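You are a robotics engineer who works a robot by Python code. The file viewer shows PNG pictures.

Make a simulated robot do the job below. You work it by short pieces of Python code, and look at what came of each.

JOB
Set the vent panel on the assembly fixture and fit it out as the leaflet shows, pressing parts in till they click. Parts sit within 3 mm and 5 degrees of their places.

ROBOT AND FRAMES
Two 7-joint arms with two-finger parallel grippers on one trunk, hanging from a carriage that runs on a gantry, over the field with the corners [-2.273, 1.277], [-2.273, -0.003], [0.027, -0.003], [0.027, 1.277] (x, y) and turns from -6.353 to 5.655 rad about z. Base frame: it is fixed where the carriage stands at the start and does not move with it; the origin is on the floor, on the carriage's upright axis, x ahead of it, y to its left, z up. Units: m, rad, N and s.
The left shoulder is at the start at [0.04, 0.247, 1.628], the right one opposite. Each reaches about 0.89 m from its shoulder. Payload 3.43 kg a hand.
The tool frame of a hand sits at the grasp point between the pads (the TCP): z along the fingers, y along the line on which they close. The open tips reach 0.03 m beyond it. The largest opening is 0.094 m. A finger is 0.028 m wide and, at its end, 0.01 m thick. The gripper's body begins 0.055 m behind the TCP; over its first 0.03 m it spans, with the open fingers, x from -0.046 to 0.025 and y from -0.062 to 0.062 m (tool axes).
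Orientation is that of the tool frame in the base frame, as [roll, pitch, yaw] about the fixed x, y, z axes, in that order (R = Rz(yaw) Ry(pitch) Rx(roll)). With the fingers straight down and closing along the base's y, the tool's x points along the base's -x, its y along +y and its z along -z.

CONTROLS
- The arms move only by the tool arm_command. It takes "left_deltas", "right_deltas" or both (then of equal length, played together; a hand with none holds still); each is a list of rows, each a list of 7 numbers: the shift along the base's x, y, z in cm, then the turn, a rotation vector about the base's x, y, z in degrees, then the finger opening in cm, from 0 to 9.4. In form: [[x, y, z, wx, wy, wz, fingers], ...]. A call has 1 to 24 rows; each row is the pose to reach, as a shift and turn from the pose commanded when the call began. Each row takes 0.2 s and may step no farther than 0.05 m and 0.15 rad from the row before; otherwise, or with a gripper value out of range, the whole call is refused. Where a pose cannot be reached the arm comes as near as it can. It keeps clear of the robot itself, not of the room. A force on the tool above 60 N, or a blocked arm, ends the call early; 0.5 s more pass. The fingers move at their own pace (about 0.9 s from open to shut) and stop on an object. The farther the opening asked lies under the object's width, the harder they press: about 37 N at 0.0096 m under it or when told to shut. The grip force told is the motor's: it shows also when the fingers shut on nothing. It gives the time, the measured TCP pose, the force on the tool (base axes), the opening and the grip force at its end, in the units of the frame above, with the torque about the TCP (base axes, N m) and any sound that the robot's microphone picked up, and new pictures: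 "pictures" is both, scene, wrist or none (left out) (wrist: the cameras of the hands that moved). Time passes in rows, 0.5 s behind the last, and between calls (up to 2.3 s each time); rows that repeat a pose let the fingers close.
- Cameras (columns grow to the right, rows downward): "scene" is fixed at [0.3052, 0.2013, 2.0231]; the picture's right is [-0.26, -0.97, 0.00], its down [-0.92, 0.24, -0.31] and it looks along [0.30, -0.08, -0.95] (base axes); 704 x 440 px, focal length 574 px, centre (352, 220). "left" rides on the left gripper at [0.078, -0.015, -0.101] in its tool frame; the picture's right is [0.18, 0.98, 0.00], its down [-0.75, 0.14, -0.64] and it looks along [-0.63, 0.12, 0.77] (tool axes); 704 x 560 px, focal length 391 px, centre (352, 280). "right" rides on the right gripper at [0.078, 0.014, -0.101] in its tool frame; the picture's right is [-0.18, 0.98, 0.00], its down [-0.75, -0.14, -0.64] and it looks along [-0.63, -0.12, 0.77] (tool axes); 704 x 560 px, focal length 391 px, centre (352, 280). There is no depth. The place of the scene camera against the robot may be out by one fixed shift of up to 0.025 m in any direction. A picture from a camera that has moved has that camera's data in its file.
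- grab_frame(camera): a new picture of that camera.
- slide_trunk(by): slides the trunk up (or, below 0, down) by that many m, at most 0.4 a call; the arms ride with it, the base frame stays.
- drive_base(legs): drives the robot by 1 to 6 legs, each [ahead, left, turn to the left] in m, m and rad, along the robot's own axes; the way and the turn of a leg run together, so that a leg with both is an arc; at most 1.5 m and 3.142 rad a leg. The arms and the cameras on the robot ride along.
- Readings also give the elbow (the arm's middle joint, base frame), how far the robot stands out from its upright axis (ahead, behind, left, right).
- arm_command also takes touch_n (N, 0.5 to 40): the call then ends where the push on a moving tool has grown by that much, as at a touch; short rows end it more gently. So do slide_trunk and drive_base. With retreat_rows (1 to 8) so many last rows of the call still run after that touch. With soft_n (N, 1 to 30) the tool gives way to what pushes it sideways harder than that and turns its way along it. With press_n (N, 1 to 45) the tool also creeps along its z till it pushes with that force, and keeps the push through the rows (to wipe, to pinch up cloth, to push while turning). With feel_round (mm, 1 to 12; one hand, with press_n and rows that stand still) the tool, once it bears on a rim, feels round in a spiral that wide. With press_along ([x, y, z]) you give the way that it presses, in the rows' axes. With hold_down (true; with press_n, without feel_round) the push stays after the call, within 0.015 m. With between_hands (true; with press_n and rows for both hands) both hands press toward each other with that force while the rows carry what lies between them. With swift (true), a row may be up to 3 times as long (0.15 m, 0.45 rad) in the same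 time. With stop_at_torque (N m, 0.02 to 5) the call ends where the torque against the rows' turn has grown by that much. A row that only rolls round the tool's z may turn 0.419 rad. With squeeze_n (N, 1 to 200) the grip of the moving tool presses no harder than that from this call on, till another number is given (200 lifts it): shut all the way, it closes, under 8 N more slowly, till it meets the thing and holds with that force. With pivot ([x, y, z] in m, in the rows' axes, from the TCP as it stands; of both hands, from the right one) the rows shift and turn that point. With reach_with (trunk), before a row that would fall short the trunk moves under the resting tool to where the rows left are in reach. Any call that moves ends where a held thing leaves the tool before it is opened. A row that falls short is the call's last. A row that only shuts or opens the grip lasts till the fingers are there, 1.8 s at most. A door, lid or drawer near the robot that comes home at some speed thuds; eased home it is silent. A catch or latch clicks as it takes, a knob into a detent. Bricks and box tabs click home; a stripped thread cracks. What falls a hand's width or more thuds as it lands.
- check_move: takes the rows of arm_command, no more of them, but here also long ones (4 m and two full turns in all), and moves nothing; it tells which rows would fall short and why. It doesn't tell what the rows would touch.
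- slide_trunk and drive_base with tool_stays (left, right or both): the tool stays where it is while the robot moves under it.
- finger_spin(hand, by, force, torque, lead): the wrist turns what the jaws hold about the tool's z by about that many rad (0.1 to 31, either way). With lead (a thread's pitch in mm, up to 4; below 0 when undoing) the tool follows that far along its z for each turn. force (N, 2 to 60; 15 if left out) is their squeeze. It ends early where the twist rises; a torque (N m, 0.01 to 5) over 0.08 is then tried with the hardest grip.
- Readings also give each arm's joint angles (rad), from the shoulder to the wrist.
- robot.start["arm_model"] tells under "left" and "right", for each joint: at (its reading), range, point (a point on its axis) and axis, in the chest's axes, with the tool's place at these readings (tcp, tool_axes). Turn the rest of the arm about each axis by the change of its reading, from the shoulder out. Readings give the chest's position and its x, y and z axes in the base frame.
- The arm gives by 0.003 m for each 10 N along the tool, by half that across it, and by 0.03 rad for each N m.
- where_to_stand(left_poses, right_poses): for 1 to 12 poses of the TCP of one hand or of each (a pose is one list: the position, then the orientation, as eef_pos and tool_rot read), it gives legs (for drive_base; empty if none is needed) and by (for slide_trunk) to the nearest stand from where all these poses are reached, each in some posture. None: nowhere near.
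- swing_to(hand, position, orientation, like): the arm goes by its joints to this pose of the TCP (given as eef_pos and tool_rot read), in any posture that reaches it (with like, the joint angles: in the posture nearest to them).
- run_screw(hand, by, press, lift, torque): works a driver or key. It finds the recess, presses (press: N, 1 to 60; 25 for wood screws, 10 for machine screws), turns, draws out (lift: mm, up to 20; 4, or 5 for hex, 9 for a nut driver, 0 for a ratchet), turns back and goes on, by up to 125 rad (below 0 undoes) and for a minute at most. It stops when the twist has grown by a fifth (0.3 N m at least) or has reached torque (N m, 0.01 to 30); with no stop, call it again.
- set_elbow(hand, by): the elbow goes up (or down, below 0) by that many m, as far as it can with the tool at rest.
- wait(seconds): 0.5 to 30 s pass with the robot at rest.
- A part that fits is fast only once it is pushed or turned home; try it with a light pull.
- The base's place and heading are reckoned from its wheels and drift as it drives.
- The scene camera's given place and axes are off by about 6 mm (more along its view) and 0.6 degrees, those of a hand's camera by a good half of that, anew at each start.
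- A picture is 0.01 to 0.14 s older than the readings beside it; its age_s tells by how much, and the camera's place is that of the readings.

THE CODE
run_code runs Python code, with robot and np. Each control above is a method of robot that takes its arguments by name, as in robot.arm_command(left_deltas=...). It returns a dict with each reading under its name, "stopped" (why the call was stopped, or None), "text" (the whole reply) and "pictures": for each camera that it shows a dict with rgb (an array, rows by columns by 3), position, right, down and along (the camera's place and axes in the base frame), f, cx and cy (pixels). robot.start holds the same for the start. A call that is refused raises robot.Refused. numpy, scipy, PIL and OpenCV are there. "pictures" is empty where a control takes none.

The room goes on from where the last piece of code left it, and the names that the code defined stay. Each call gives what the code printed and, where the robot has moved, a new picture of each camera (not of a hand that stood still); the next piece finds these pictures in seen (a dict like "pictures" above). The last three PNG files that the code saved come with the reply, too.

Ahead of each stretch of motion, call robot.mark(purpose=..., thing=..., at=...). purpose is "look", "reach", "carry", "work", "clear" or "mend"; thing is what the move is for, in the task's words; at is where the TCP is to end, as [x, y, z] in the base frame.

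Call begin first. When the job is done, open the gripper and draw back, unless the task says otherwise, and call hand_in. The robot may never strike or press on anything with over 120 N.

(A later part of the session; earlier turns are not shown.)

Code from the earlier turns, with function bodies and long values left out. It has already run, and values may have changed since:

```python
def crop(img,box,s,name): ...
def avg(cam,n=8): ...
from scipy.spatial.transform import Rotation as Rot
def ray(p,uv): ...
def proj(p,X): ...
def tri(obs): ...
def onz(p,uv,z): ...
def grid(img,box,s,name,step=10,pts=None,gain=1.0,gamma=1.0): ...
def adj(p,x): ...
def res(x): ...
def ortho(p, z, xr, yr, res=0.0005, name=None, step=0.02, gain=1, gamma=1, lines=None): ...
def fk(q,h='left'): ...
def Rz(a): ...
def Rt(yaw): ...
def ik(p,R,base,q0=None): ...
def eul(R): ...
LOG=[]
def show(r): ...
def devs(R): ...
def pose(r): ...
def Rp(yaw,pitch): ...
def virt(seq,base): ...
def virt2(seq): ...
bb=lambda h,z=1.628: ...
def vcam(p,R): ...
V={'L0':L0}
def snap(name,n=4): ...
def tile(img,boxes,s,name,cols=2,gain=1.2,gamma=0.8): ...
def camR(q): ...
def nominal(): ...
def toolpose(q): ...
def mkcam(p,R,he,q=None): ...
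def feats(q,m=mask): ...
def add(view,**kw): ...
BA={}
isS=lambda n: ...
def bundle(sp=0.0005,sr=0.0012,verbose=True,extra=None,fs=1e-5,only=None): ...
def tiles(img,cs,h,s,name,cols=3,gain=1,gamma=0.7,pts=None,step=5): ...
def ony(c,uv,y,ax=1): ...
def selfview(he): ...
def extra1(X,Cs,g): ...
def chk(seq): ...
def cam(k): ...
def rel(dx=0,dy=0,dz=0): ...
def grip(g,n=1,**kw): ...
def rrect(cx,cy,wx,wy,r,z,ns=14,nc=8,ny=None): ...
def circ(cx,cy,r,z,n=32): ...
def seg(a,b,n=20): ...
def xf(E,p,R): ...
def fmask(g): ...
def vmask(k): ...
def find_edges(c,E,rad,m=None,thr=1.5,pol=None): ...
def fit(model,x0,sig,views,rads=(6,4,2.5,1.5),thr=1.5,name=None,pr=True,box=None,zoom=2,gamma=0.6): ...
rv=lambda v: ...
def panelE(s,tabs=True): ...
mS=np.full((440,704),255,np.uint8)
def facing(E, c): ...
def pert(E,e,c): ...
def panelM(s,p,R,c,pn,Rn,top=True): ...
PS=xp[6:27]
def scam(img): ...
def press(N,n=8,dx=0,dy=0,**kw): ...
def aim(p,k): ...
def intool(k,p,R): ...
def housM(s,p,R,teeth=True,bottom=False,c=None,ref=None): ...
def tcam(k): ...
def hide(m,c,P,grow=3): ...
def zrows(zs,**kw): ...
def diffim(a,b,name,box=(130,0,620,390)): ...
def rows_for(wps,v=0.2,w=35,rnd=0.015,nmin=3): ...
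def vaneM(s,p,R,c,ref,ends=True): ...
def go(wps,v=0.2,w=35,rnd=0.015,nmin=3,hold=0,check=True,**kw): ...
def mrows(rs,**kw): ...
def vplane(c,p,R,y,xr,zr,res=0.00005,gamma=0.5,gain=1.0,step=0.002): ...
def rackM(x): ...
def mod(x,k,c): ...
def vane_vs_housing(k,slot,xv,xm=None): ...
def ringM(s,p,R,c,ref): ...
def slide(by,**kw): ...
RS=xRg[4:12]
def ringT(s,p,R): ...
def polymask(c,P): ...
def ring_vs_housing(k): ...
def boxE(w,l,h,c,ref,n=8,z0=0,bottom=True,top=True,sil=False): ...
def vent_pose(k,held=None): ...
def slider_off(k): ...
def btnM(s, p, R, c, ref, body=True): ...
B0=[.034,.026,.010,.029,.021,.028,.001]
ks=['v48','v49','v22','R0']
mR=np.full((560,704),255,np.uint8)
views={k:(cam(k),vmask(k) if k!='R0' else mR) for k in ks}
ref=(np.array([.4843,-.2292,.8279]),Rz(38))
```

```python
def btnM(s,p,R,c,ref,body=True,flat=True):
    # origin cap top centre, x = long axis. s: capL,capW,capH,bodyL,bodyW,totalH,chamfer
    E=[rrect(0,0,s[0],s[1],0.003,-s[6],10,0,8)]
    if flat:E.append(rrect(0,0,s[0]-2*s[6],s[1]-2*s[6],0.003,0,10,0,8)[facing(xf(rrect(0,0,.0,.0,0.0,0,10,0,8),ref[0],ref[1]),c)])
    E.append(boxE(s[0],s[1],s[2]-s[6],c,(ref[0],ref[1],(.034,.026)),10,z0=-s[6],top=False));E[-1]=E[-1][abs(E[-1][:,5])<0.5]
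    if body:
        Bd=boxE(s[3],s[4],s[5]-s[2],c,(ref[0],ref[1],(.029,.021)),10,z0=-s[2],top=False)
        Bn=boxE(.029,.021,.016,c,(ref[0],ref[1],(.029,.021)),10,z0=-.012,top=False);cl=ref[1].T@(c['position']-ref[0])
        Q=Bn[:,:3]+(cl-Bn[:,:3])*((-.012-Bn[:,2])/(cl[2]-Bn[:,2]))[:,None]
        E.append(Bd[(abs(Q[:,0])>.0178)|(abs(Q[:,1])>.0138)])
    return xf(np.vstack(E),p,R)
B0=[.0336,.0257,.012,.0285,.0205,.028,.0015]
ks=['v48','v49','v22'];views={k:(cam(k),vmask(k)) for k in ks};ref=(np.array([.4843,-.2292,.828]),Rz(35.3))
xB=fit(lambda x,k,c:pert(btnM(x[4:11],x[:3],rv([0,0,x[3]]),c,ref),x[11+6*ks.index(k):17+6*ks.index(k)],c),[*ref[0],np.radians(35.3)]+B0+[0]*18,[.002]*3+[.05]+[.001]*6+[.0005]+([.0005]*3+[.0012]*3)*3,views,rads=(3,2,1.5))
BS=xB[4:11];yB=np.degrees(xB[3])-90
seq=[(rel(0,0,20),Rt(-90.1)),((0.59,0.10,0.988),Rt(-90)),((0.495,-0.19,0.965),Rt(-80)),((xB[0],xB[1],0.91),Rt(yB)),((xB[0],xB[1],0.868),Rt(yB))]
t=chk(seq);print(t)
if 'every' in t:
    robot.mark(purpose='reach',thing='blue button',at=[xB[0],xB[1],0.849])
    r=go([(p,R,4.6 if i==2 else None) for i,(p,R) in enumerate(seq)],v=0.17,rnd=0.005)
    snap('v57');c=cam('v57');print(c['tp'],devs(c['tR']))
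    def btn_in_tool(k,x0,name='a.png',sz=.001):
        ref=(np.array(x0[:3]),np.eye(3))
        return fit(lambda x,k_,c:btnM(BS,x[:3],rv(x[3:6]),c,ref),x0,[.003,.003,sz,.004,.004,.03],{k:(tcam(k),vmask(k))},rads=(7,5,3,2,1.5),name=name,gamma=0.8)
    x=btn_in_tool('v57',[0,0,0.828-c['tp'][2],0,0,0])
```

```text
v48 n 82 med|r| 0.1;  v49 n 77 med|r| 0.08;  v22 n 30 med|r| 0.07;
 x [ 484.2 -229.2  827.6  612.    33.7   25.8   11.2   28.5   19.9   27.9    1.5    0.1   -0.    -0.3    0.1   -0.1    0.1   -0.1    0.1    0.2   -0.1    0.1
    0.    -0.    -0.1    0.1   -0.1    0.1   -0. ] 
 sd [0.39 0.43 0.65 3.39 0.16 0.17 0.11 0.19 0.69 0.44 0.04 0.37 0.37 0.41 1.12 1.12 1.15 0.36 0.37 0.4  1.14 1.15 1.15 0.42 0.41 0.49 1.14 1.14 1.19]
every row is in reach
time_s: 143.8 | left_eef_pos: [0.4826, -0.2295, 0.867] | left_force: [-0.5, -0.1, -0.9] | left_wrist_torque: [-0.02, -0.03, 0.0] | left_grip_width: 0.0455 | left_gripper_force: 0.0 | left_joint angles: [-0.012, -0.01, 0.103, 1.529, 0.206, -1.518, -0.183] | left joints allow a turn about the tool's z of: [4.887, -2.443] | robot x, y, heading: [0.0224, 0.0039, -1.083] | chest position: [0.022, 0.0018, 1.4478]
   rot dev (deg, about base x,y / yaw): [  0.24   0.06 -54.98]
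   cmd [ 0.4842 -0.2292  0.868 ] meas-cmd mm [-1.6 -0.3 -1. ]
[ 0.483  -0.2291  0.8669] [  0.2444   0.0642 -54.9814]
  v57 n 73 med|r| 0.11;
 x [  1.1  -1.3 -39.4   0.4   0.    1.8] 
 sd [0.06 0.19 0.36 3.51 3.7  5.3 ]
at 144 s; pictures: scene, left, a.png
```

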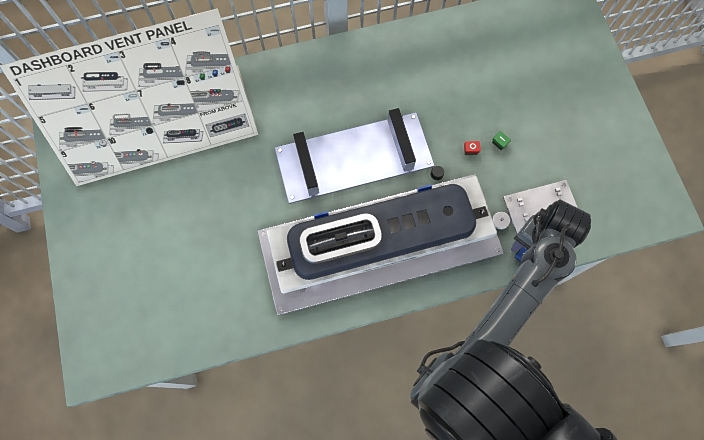

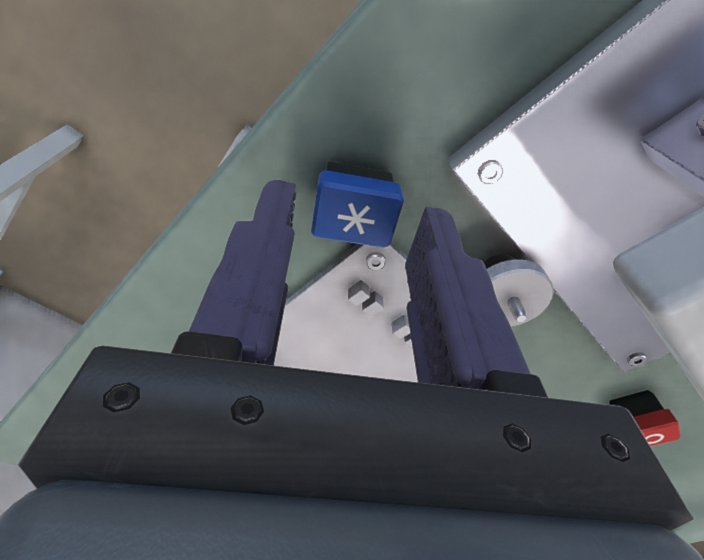

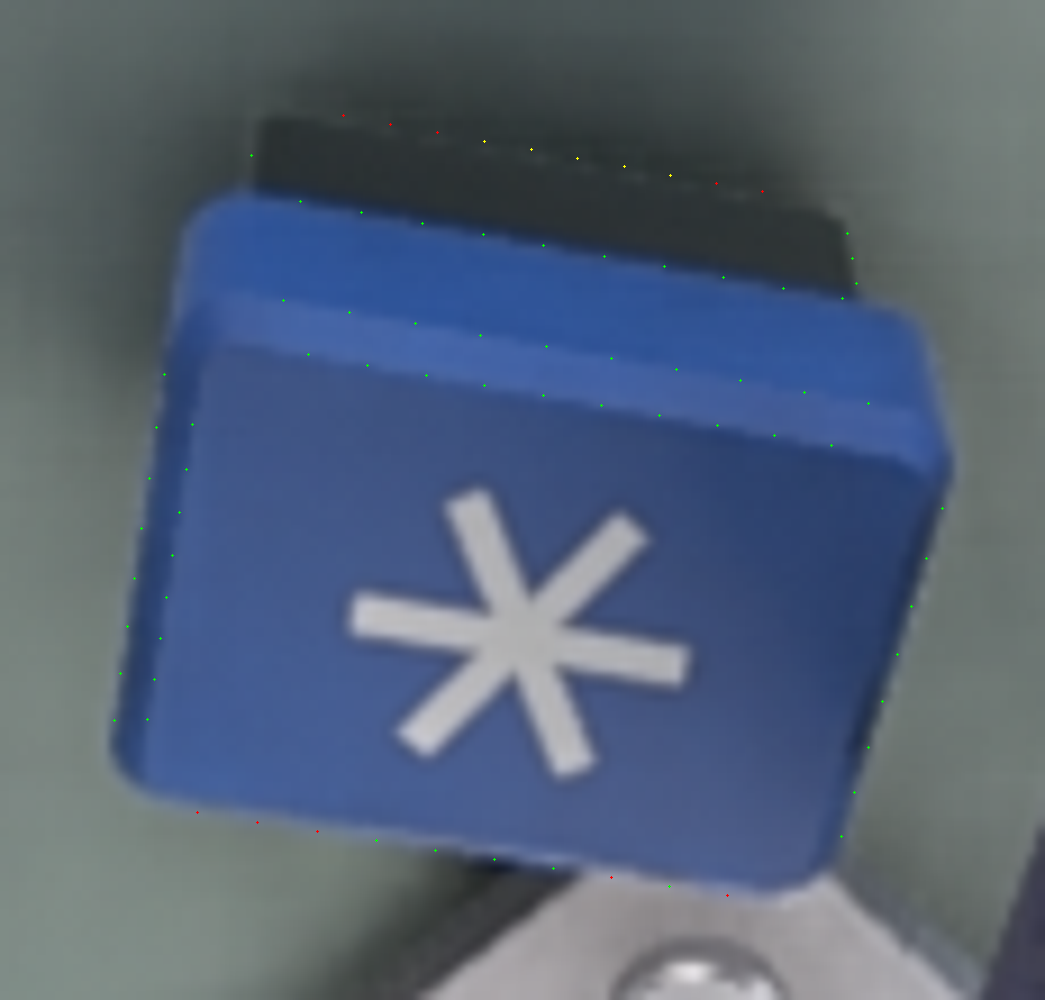

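```python
r=go([(rel(1.0,-0.3,-18.2),None,None)],v=0.04)
grip(0)
snap('v58');c=cam('v58');print(c['tp'],devs(c['tR']))
xb=btn_in_tool('v58',[0,0,0.8277-c['tp'][2],0,0,0],sz=.0005)
assert 0.031<LOG[-1]['left_grip_width']<0.035
PP=np.array([0.598,0.1428,0.9163]);HY=[PS[10]-i*PS[11] for i in range(3)]
def carry_btn(i,seq0,thing):
    tgt=PP+[0,HY[i],0]-[0,xb[1],0];zh=PP[2]+0.028-xb[2]+0.006
    seq=seq0+[((tgt[0],tgt[1]-0.004,zh+0.016),Rt(-90.05)),((tgt[0],tgt[1],zh),Rt(-90.05))]
    t=chk(seq);print(t);assert 'every' in t
    robot.mark(purpose='carry',thing=thing,at=[tgt[0],tgt[1],PP[2]+0.0115-xb[2]])
    return go([(p,R,None) for p,R in seq],v=0.16,rnd=0.005)
r=carry_btn(1,[(rel(0,0,60),Rt(-60)),((0.50,-0.205,0.965),Rt(-88)),((0.55,-0.11,0.988),Rt(-90))],'blue button')
snap('v59');c=cam('v59');print(c['tp'],devs(c['tR']))
def btn_box(p,R): return np.array([(a*l,b*w,z) for a in(-1,1) for b in(-1,1) for l,w,z in((.017,.013,0),(.017,.013,-.012),(.0145,.0105,-.028))])@R.T+p
def panel_pose(k,held=None,done=(),name='b.png'):
    c=cam(k);m=vmask(k)
    if held is not None:m=hide(m,tcam(k),held,2)
    Hn=np.vstack([rrect(0,HY[i],PS[8],PS[9],0.002,0,14,0,10) for i in range(3) if i not in done]+[circ(0,PS[12],PS[13],0,40)])
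    wall=~facing(xf(Hn,PP,np.eye(3)),c);Lo=Hn[wall].copy();Lo[:,2]-=PS[19]
    E=np.vstack([Hn,Lo,rrect(PS[6],PS[7],PS[3],PS[4],PS[5],PS[20],12,8,80)])
    occ=np.full((560,704),255,np.uint8)
    for i in done:occ=hide(occ,c,btn_box(PP+[0,HY[i],.0115],np.eye(3))[np.arange(12)%3<2],3)
    uv=np.clip(proj(c,E[:,:3]+PP),0,[703,559]).astype(int);E=E[occ[uv[:,1],uv[:,0]]>0]
    E=np.vstack([E,ringT(RS,np.array([0,0.0002,.0136]),np.eye(3))])
    return fit(lambda x,k_,c_:xf(E,x[:3],rv(x[3:6])),[*PP,0.001,0,-.001],[.002]*3+[.002,.002,.004],{k:(c,m)},rads=(6,4,2.5,1.5),name=name)
def btn_off(k,i,done=()):
    x=panel_pose(k,btn_box(xb[:3],rv(xb[3:])),done);c=cam(k);B=c['tR']@Rt(-90).T;R=rv(x[3:6])
    d=R.T@(c['tp']+B@(xb[:3]+rv(xb[3:])@[0,0,-.028])-x[:3])-[0,HY[i],0];print('button bottom minus hole mm',(d*1000).round(2),Rot.from_matrix(R.T@B@rv(xb[3:])).as_rotvec(degrees=True).round(2));return d*1000
d=btn_off('v59',1)
```

```text
time_s: 145.3 | left_eef_pos: [0.4835, -0.2296, 0.8512] | left_force: [0.7, 0.1, -0.3] | left_wrist_torque: [0.0, -0.01, 0.0] | left_grip_width: 0.0455 | left_gripper_force: 0.1 | left_joint angles: [0.0, -0.017, 0.12, 1.47, 0.195, -1.47, -0.19] | left joints allow a turn about the tool's z of: [5.061, -1.92] | robot x, y, heading: [0.0224, 0.0039, -1.083] | chest position: [0.022, 0.0018, 1.4477]
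   rot dev (deg, about base x,y / yaw): [  0.24   0.06 -54.98]
   cmd [ 0.4852 -0.2295  0.8498] meas-cmd mm [-1.7 -0.1  1.4]
time_s: 146.3 | left_eef_pos: [0.4838, -0.2299, 0.8512] | left_force: [-0.6, 0.2, 0.2] | left_mean force: [0.04, -0.02, 0.06] | left_wrist_torque: [-0.01, 0.01, 0.03] | left_grip_width: 0.0327 | left_gripper_force: 37.2 | left_joint angles: [0.0, -0.017, 0.12, 1.47, 0.195, -1.468, -0.19] | left joints allow a turn about the tool's z of: [5.061, -1.92] | robot x, y, heading: [0.0224, 0.0039, -1.083] | chest position: [0.0221, 0.0018, 1.4477]
   rot dev (deg, about base x,y / yaw): [  0.24   0.06 -54.98]
[ 0.4848 -0.2289  0.8503] [  0.2557   0.0725 -55.0659]
  v58 n 52 med|r| 0.18;
 x [  0.2  -0.4 -22.6  -1.2  -0.   -4.1] 
 sd [0.2  0.23 0.4  3.5  3.98 6.35]
every row is in reach
time_s: 149.9 | left_eef_pos: [0.5978, 0.0033, 0.9716] | left_force: [1.1, 0.4, 0.0] | left_wrist_torque: [0.0, -0.02, 0.01] | left_grip_width: 0.0327 | left_gripper_force: 37.1 | left_joint angles: [-0.054, -0.112, 0.901, 1.93, -0.115, -1.81, -1.276] | left joints allow a turn about the tool's z of: [2.269, -0.873] | robot x, y, heading: [0.0224, 0.0039, -1.083] | chest position: [0.022, 0.0018, 1.4477]
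   rot dev (deg, about base x,y / yaw): [  0.11  -0.03 -89.93]
   cmd [0.598  0.0023 0.9729] meas-cmd mm [-0.2  1.  -1.3]
[0.5979 0.0034 0.972 ] [  0.0827   0.0273 -89.9297]
  v59 n 200 med|r| 0.24;
 x [598.3 143.4 916.    3.4  -0.   -2.1] 
 sd [0.13 0.06 0.23 1.08 1.72 0.91]
button bottom minus hole mm [0.04 0.59 5.95] [-0.18  0.03 -0.04]
at 150 s; pictures: scene, left, a.png, b.png
```

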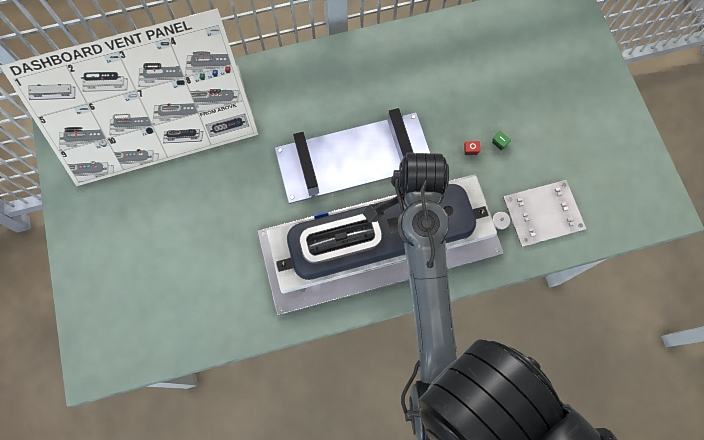

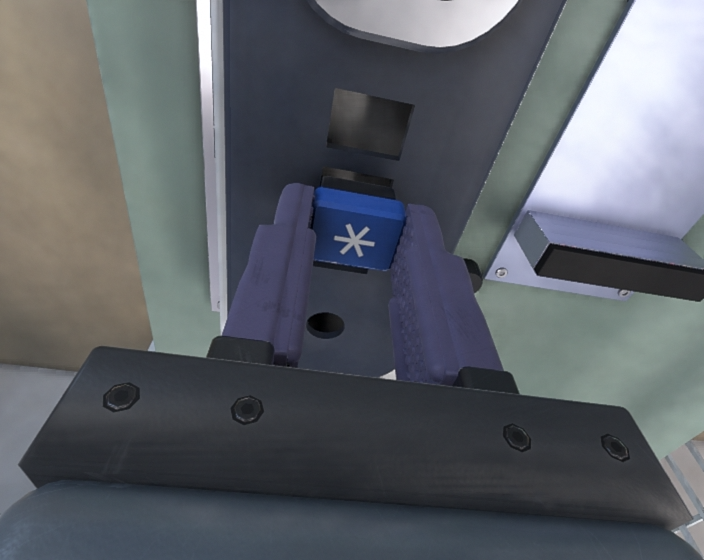

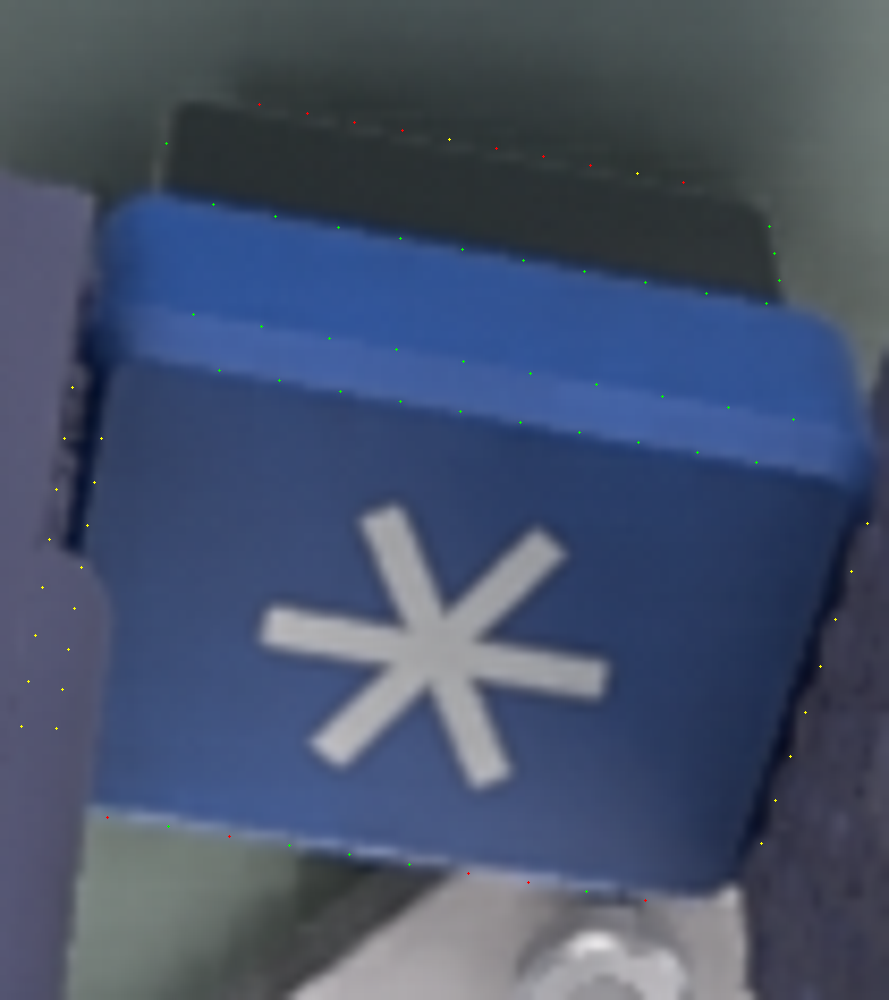

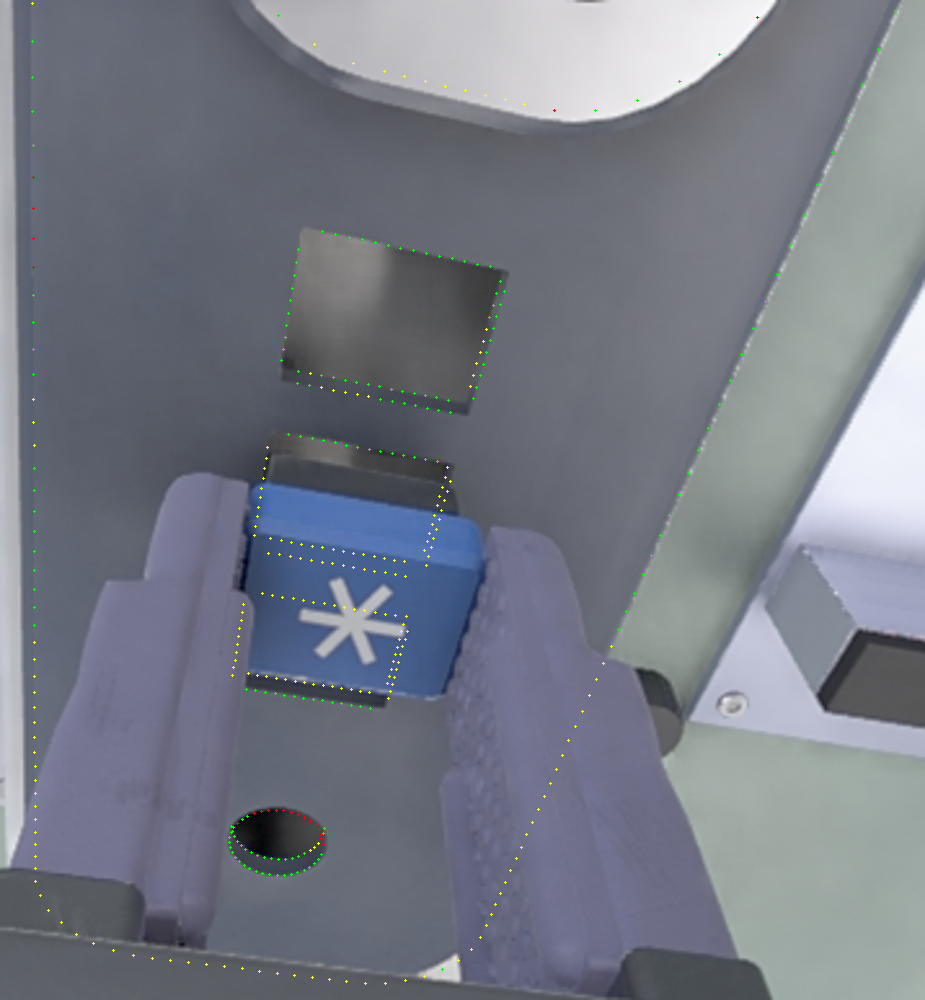

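```python
robot.mark(purpose='work',thing='blue button',at=[0.598,0.0025,0.950])
r=go([(rel(0,-0.4,-3),None,None),(rel(0,-0.4,-24.5),None,None)],v=0.016,rnd=0,touch_n=6)
snap('v60');d=btn_off('v60',1)
```

```text
time_s: 152.6 | left_eef_pos: [0.5975, 0.0025, 0.9499] | left_force: [-0.6, -0.5, -1.3] | left_wrist_torque: [0.03, 0.01, -0.01] | left_grip_width: 0.0327 | left_gripper_force: 37.0 | left_joint angles: [-0.068, -0.112, 0.888, 1.878, -0.117, -1.749, -1.264] | left joints allow a turn about the tool's z of: [2.443, -5.061] | robot x, y, heading: [0.0224, 0.0039, -1.083] | chest position: [0.0221, 0.0018, 1.4477] | heard: snap | stopped in row 10 (left hand): the force on the tool changed by as much as was asked; the commanded pose now lies on the row's line, as far along as the tool got
   rot dev (deg, about base x,y / yaw): [  0.29  -0.15 -89.87]
   cmd [0.598  0.0019 0.9499] meas-cmd mm [-0.5  0.6  0. ]
  v60 n 189 med|r| 0.18;
 x [598.1 142.9 915.8   3.7   0.6  -0.4] 
 sd [0.12 0.06 0.22 1.03 1.69 0.81]
button bottom minus hole mm [  0.01   0.47 -16.1 ] [-0.11 -0.13 -0.07]
at 153 s; pictures: scene, left, b.png
```

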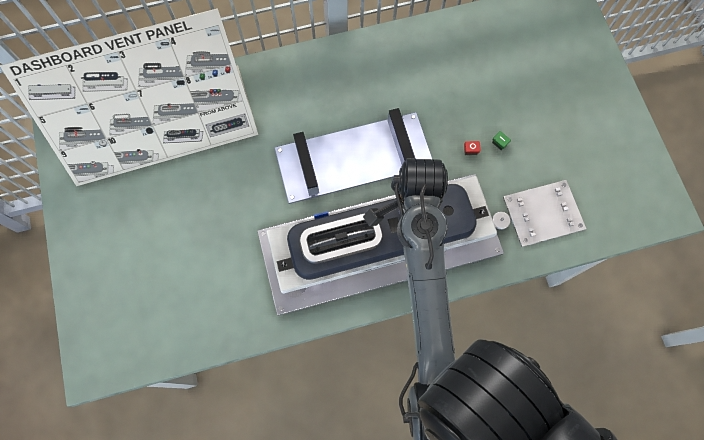

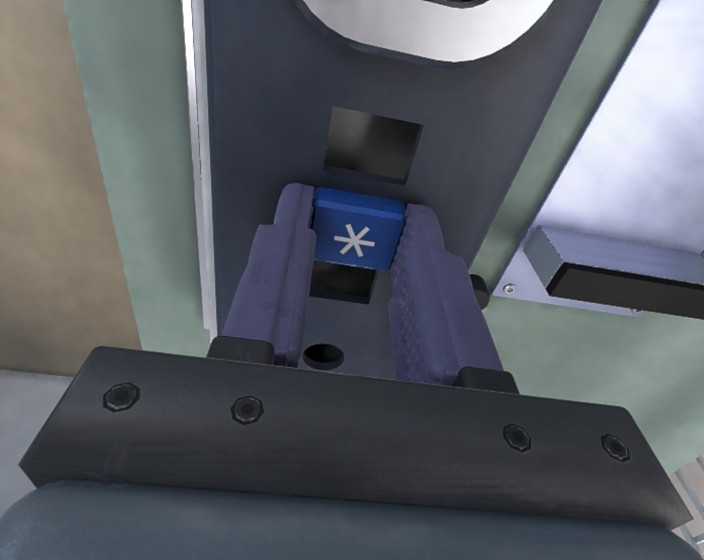

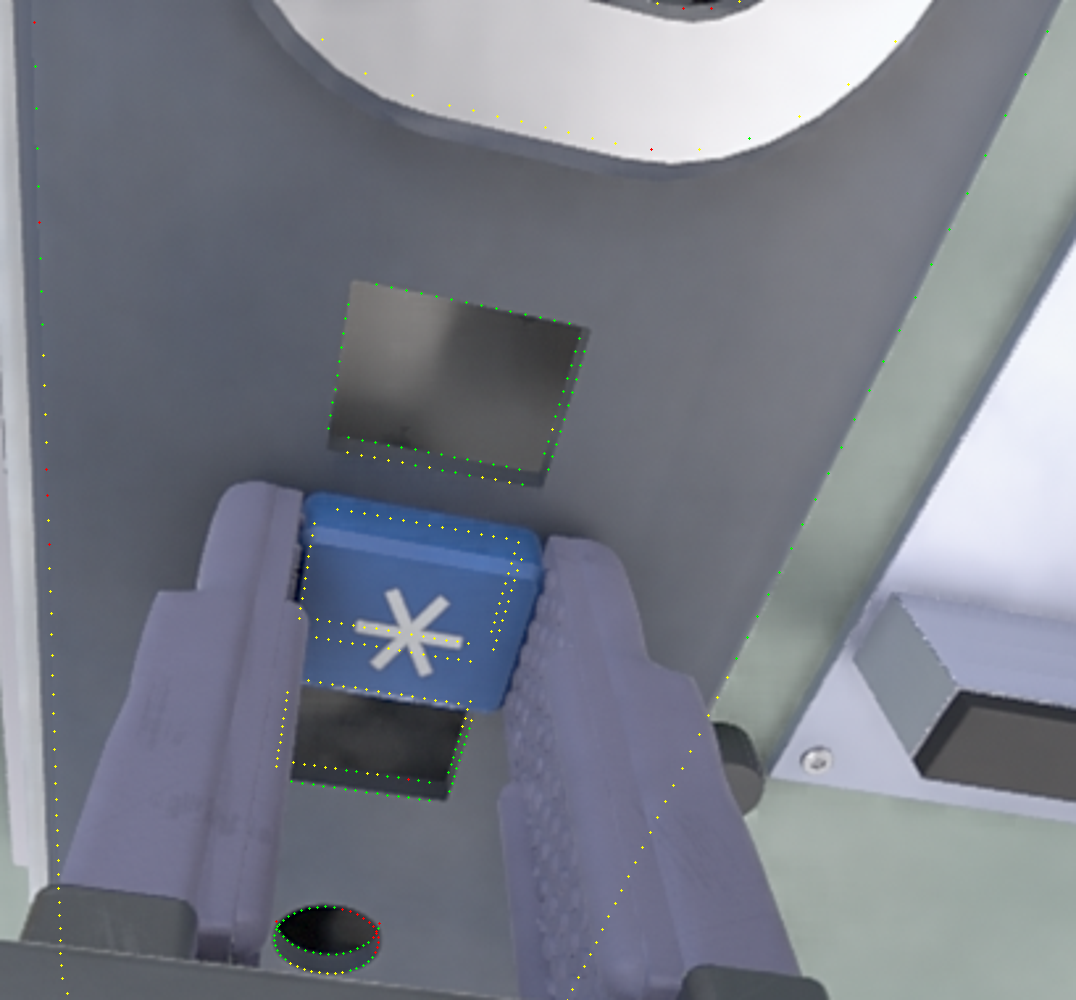

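```python
def press_pull(up=1.0):
    return mrows([(-0.3,0,-1.8),(-0.6,0,-3.2),(-0.2,0,-1),(0,0,up),(0,0,up),(0,0,up)])
r=press_pull()
snap('v61');d=btn_off('v61',1)
def locate_btn(p,yaw,ks,name):
    views={k:(cam(k),vmask(k) if k!='S' else mS) for k in ks};ref=(np.array(p),Rz(yaw))
    return fit(lambda x,k,c:pert(btnM(BS,x[:3],rv([0,0,x[3]]),c,ref,True,False),x[4+6*ks.index(k):10+6*ks.index(k)],c),[*p,np.radians(yaw)]+[0]*6*len(ks),[.003,.003,.0007,.06]+([.0005]*3+[.0012]*3)*len(ks),views,rads=(6,4,3,2,1.5),name=name)
SC=BA['C']['S'];pr_=onz(SC,(472.8,146),.8277);pg_=onz(SC,(502.3,138.6),.8277);print(pr_,pg_)
xRed=locate_btn(pr_,78,['L0','v57','S'],'a.png');xGr=locate_btn(pg_,23,['v22','v37','S'],'c.png')
```

```text
time_s: 153.8 | left_eef_pos: [0.5975, 0.0025, 0.9499] | left_force: [-0.1, 1.2, 0.4] | left_mean force: [-0.54, -0.53, 0.79] | left_wrist_torque: [0.17, -0.14, -0.07] | left_grip_width: 0.0327 | left_gripper_force: 36.6 | left_joint angles: [-0.066, -0.112, 0.89, 1.878, -0.119, -1.749, -1.264] | left joints allow a turn about the tool's z of: [2.443, -1.047] | robot x, y, heading: [0.0224, 0.0039, -1.083] | chest position: [0.022, 0.0018, 1.4477]
   rot dev (deg, about base x,y / yaw): [  0.17  -0.03 -89.87]
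   cmd [0.598  0.0019 0.9509]
  v61 n 184 med|r| 0.19;
 x [598.  142.8 915.7   2.8   1.   -0.7] 
 sd [0.12 0.06 0.21 1.02 1.69 0.83]
button bottom minus hole mm [  0.01   0.45 -16.11] [-0.14 -0.09 -0.05]
[ 0.7522 -0.2039  0.8277] [ 0.7519 -0.274   0.8277]
  L0 n 83 med|r| 0.2;  v57 n 36 med|r| 0.21;  S n 79 med|r| 0.19;
 x [ 751.5 -203.5  827.1 1338.8    0.1    0.1   -0.     0.1   -0.3    0.4   -0.2    0.    -0.3    0.2    0.8   -0.     0.1   -0.1    0.    -0.5   -0.6    0. ] 
 sd [ 0.89  0.55  0.54 12.11  0.47  0.46  0.47  0.94  1.02  1.08  0.48  0.45  0.43  1.18  1.06  1.13  0.48  0.48  0.5   0.64  0.71  1.1 ]
  v22 n 55 med|r| 0.11;  v37 n 38 med|r| 0.29;  S n 61 med|r| 0.2;
 x [ 751.3 -273.4  826.7  507.6    0.3   -0.1    0.1   -0.2   -0.8   -0.    -0.3    0.2   -0.7    0.5    0.6    0.1    0.    -0.1    0.    -0.7   -0.3   -0.1] 
 sd [0.7  0.44 0.59 7.76 0.44 0.41 0.44 1.12 1.06 1.13 0.44 0.4  0.44 1.16 1.13 1.16 0.48 0.48 0.5  0.6  0.66 1.08]
at 154 s; pictures: scene, b.png, a.png, c.png
```

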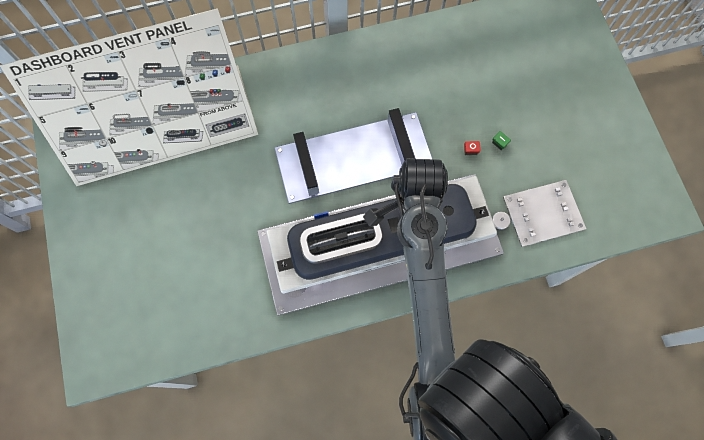

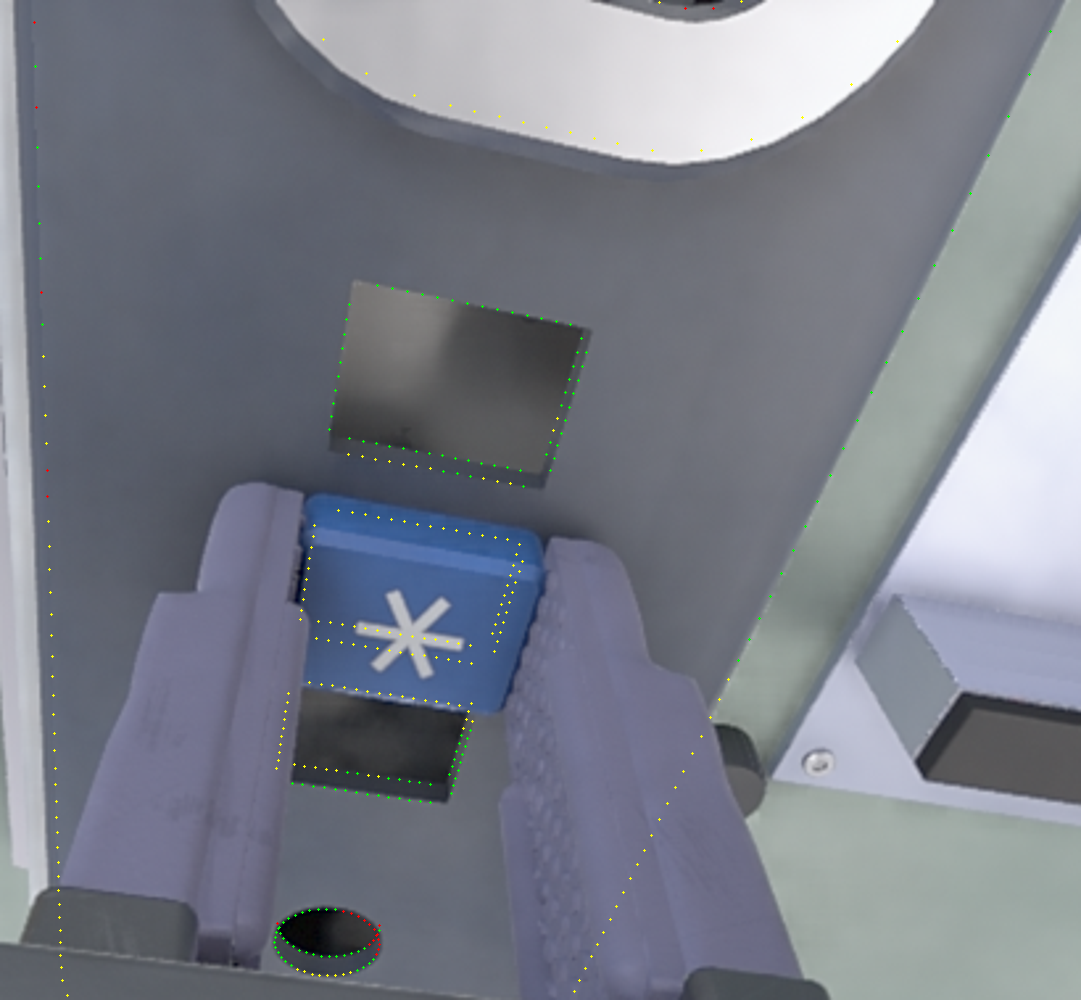

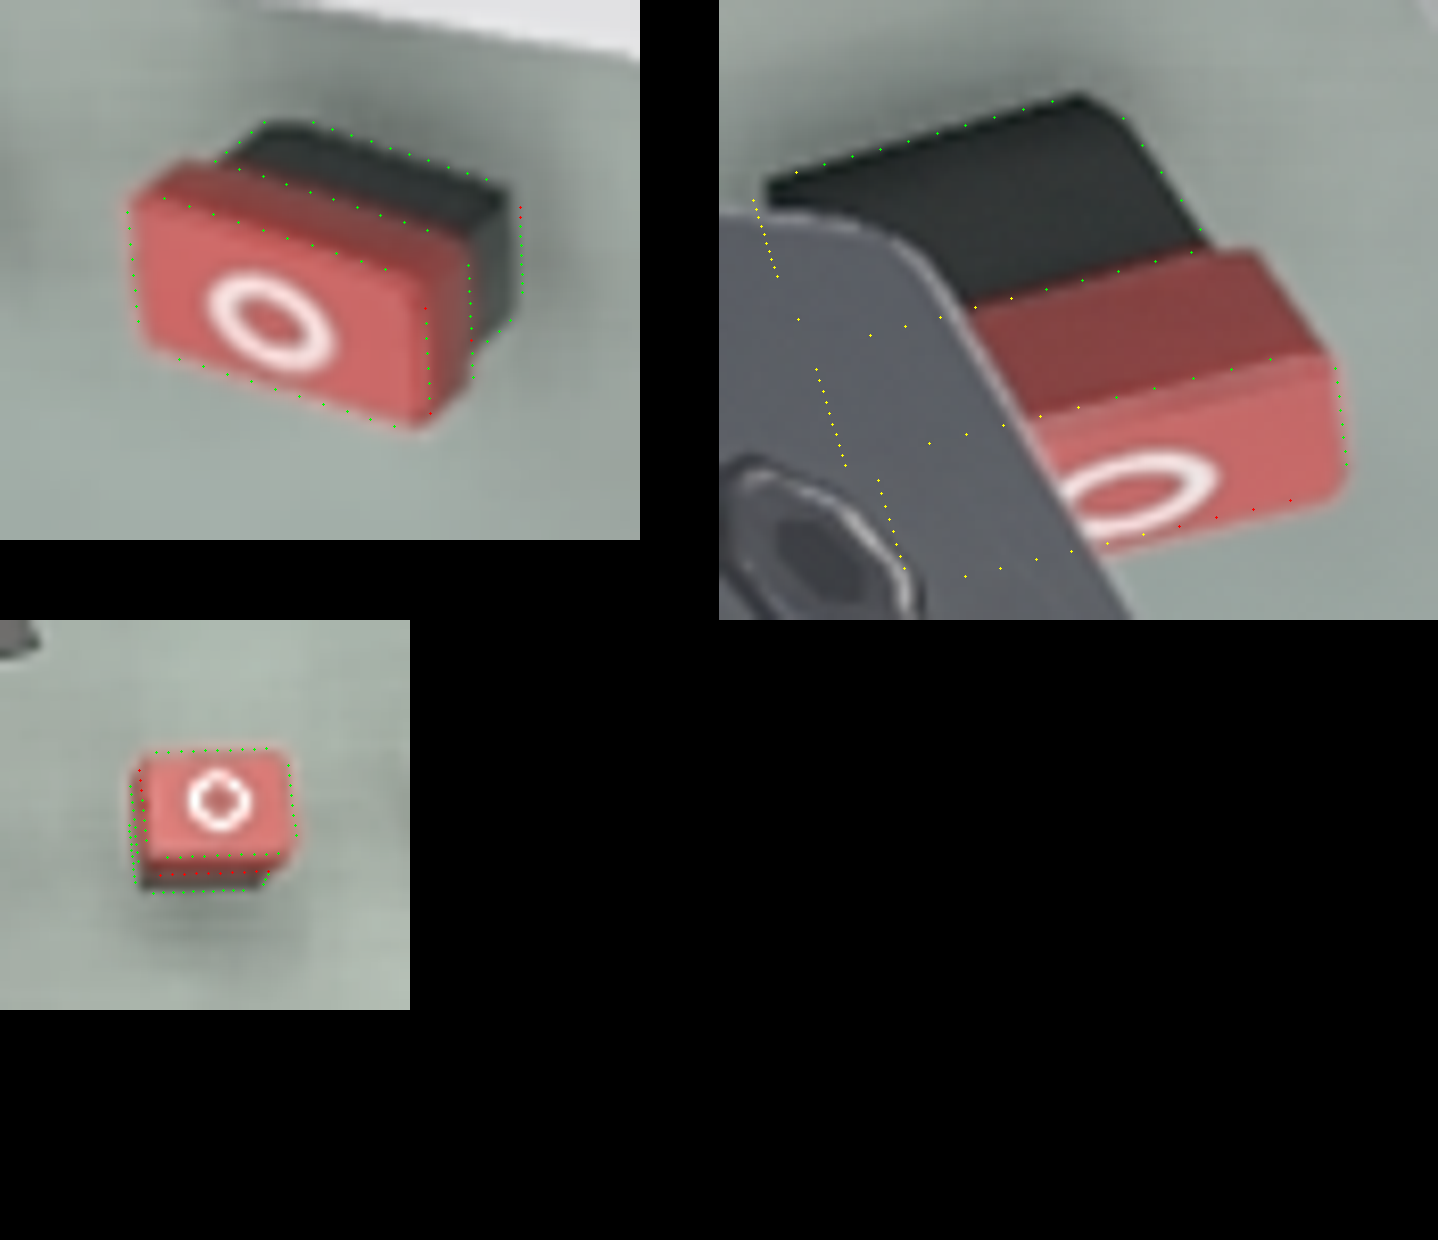

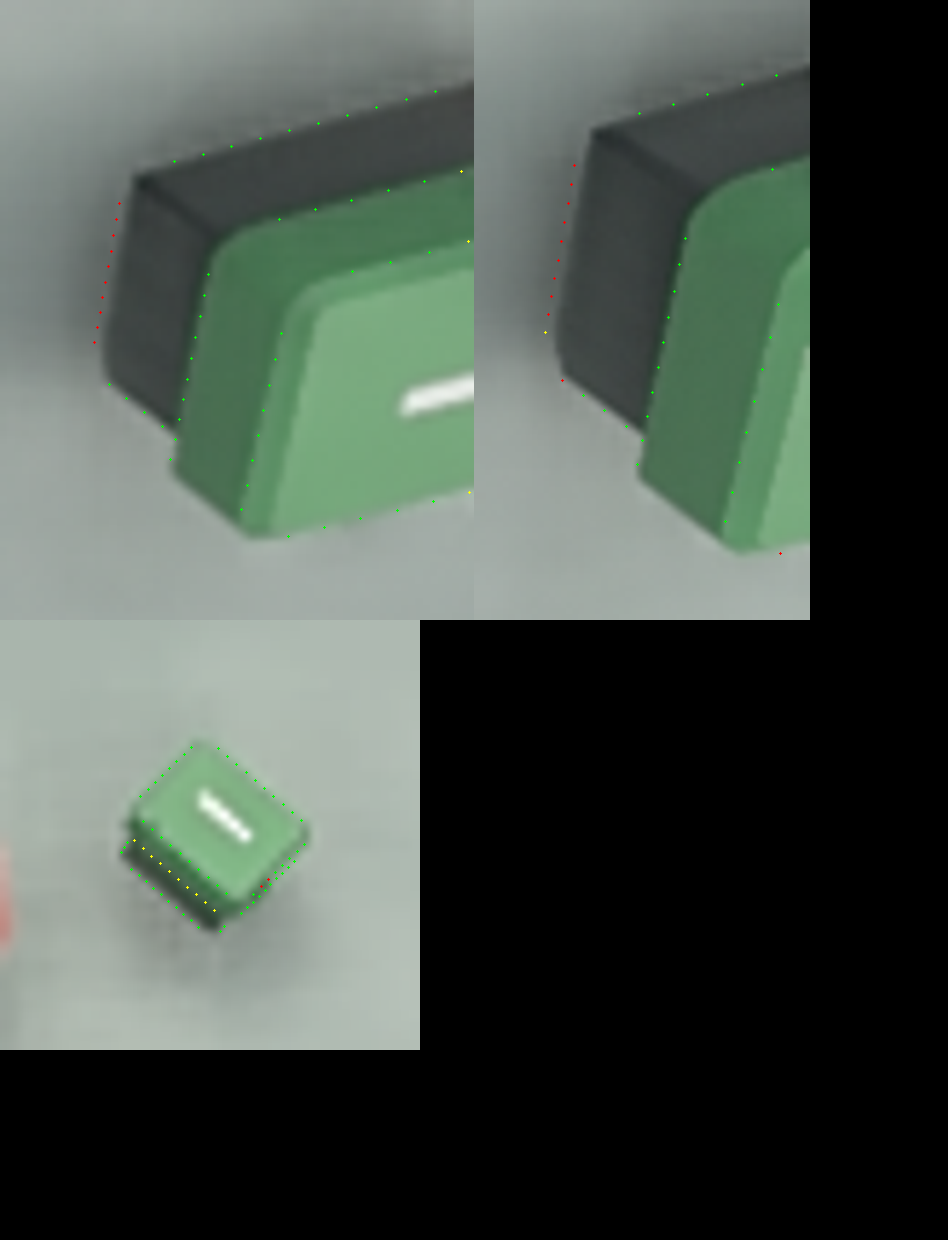

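```python
r=mrows([(0,0,1.3)]*3)
snap('v62');d=btn_off('v62',1)
yRed=np.degrees(xRed[3])-90
seq=[(rel(0,0,22),Rt(-90)),((0.62,-0.03,0.977),Rt(-85)),((0.72,-0.16,0.955),Rt(-40)),((xRed[0],xRed[1],0.91),Rt(yRed))]
t=chk(seq+[((xRed[0],xRed[1],0.889),Rt(yRed))]);print(t)
if r['left_mean force'][2]<-1.2 and d[2]<-15.7 and 'every' in t:
    robot.mark(purpose='clear',thing='blue button',at=[0.598,0.002,0.974])
    grip(4.6)
    robot.mark(purpose='reach',thing='red button',at=[xRed[0],xRed[1],0.85])
    r=go([(p,R,None) for p,R in seq],v=0.17,rnd=0.005)
    slide(-0.04)
    snap('v63');c=cam('v63');print(c['tp'],devs(c['tR']))
    x=btn_in_tool('v63',[0,0,0.8275-c['tp'][2],0,0,0])
```

```text
time_s: 154.6 | left_eef_pos: [0.5972, 0.0027, 0.9503] | left_force: [0.3, 1.2, -3.2] | left_mean force: [0.25, -0.17, -1.87] | left_wrist_torque: [0.01, 0.01, 0.0] | left_grip_width: 0.0327 | left_gripper_force: 37.0 | left_joint angles: [-0.066, -0.113, 0.892, 1.878, -0.119, -1.751, -1.265] | left joints allow a turn about the tool's z of: [2.443, -1.047] | robot x, y, heading: [0.0224, 0.0039, -1.083] | chest position: [0.022, 0.0018, 1.4477]
   rot dev (deg, about base x,y / yaw): [  0.17  -0.03 -89.87]
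   cmd [0.598  0.0019 0.9522]
  v62 n 189 med|r| 0.2;
 x [597.7 143.  916.2   2.7   1.4  -0.6] 
 sd [0.11 0.06 0.19 0.97 1.66 0.8 ]
button bottom minus hole mm [  0.03   0.42 -16.18] [-0.15 -0.1  -0.07]
every row is in reach
time_s: 155.4 | left_eef_pos: [0.5972, 0.0031, 0.953] | left_force: [0.6, 0.3, 0.8] | left_mean force: [0.3, -0.21, -1.09] | left_wrist_torque: [-0.01, 0.0, 0.01] | left_grip_width: 0.0458 | left_gripper_force: 0.1 | left_joint angles: [-0.066, -0.113, 0.892, 1.881, -0.119, -1.752, -1.267] | left joints allow a turn about the tool's z of: [2.443, -1.047] | robot x, y, heading: [0.0224, 0.0039, -1.083] | chest position: [0.022, 0.0018, 1.4478]
   rot dev (deg, about base x,y / yaw): [  0.17  -0.03 -89.87]
time_s: 158.9 | left_eef_pos: [0.7511, -0.2037, 0.912] | left_force: [0.1, -0.3, -0.4] | left_wrist_torque: [0.02, 0.01, 0.03] | left_grip_width: 0.0458 | left_gripper_force: 0.0 | left_joint angles: [0.583, 0.258, 0.49, 0.777, 0.412, -1.389, -0.096] | left joints allow a turn about the tool's z of: [4.538, -3.84] | robot x, y, heading: [0.0224, 0.0039, -1.083] | chest position: [0.0221, 0.0018, 1.4477]
   rot dev (deg, about base x,y / yaw): [ -0.06  -0.1  -13.1 ]
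   cmd [ 0.7515 -0.2035  0.91  ] meas-cmd mm [-0.4 -0.2  2. ]
time_s: 160.0 | left_eef_pos: [0.7498, -0.2042, 0.8697] | left_force: [-1.0, -1.5, -0.6] | left_wrist_torque: [0.01, -0.01, 0.01] | left_grip_width: 0.0458 | left_gripper_force: 0.1 | left_joint angles: [0.588, 0.257, 0.492, 0.766, 0.421, -1.384, -0.106] | robot x, y, heading: [0.0224, 0.0039, -1.083] | chest position: [0.0216, 0.0007, 1.4084]
   rot dev (deg, about base x,y / yaw): [  0.09  -0.02 -13.15]
   cmd [ 0.7515 -0.2035  0.8707] [-1.7 -0.7 -1. ]
[ 0.7504 -0.2039  0.8702] [  0.1184  -0.0648 -13.1799]
  v63 n 78 med|r| 0.11;
 x [  2.   -1.1 -43.2   0.1  -1.5   2.4] 
 sd [0.07 0.19 0.39 3.44 3.68 5.29]
at 160 s; pictures: scene, right, left, b.png, a.png
```

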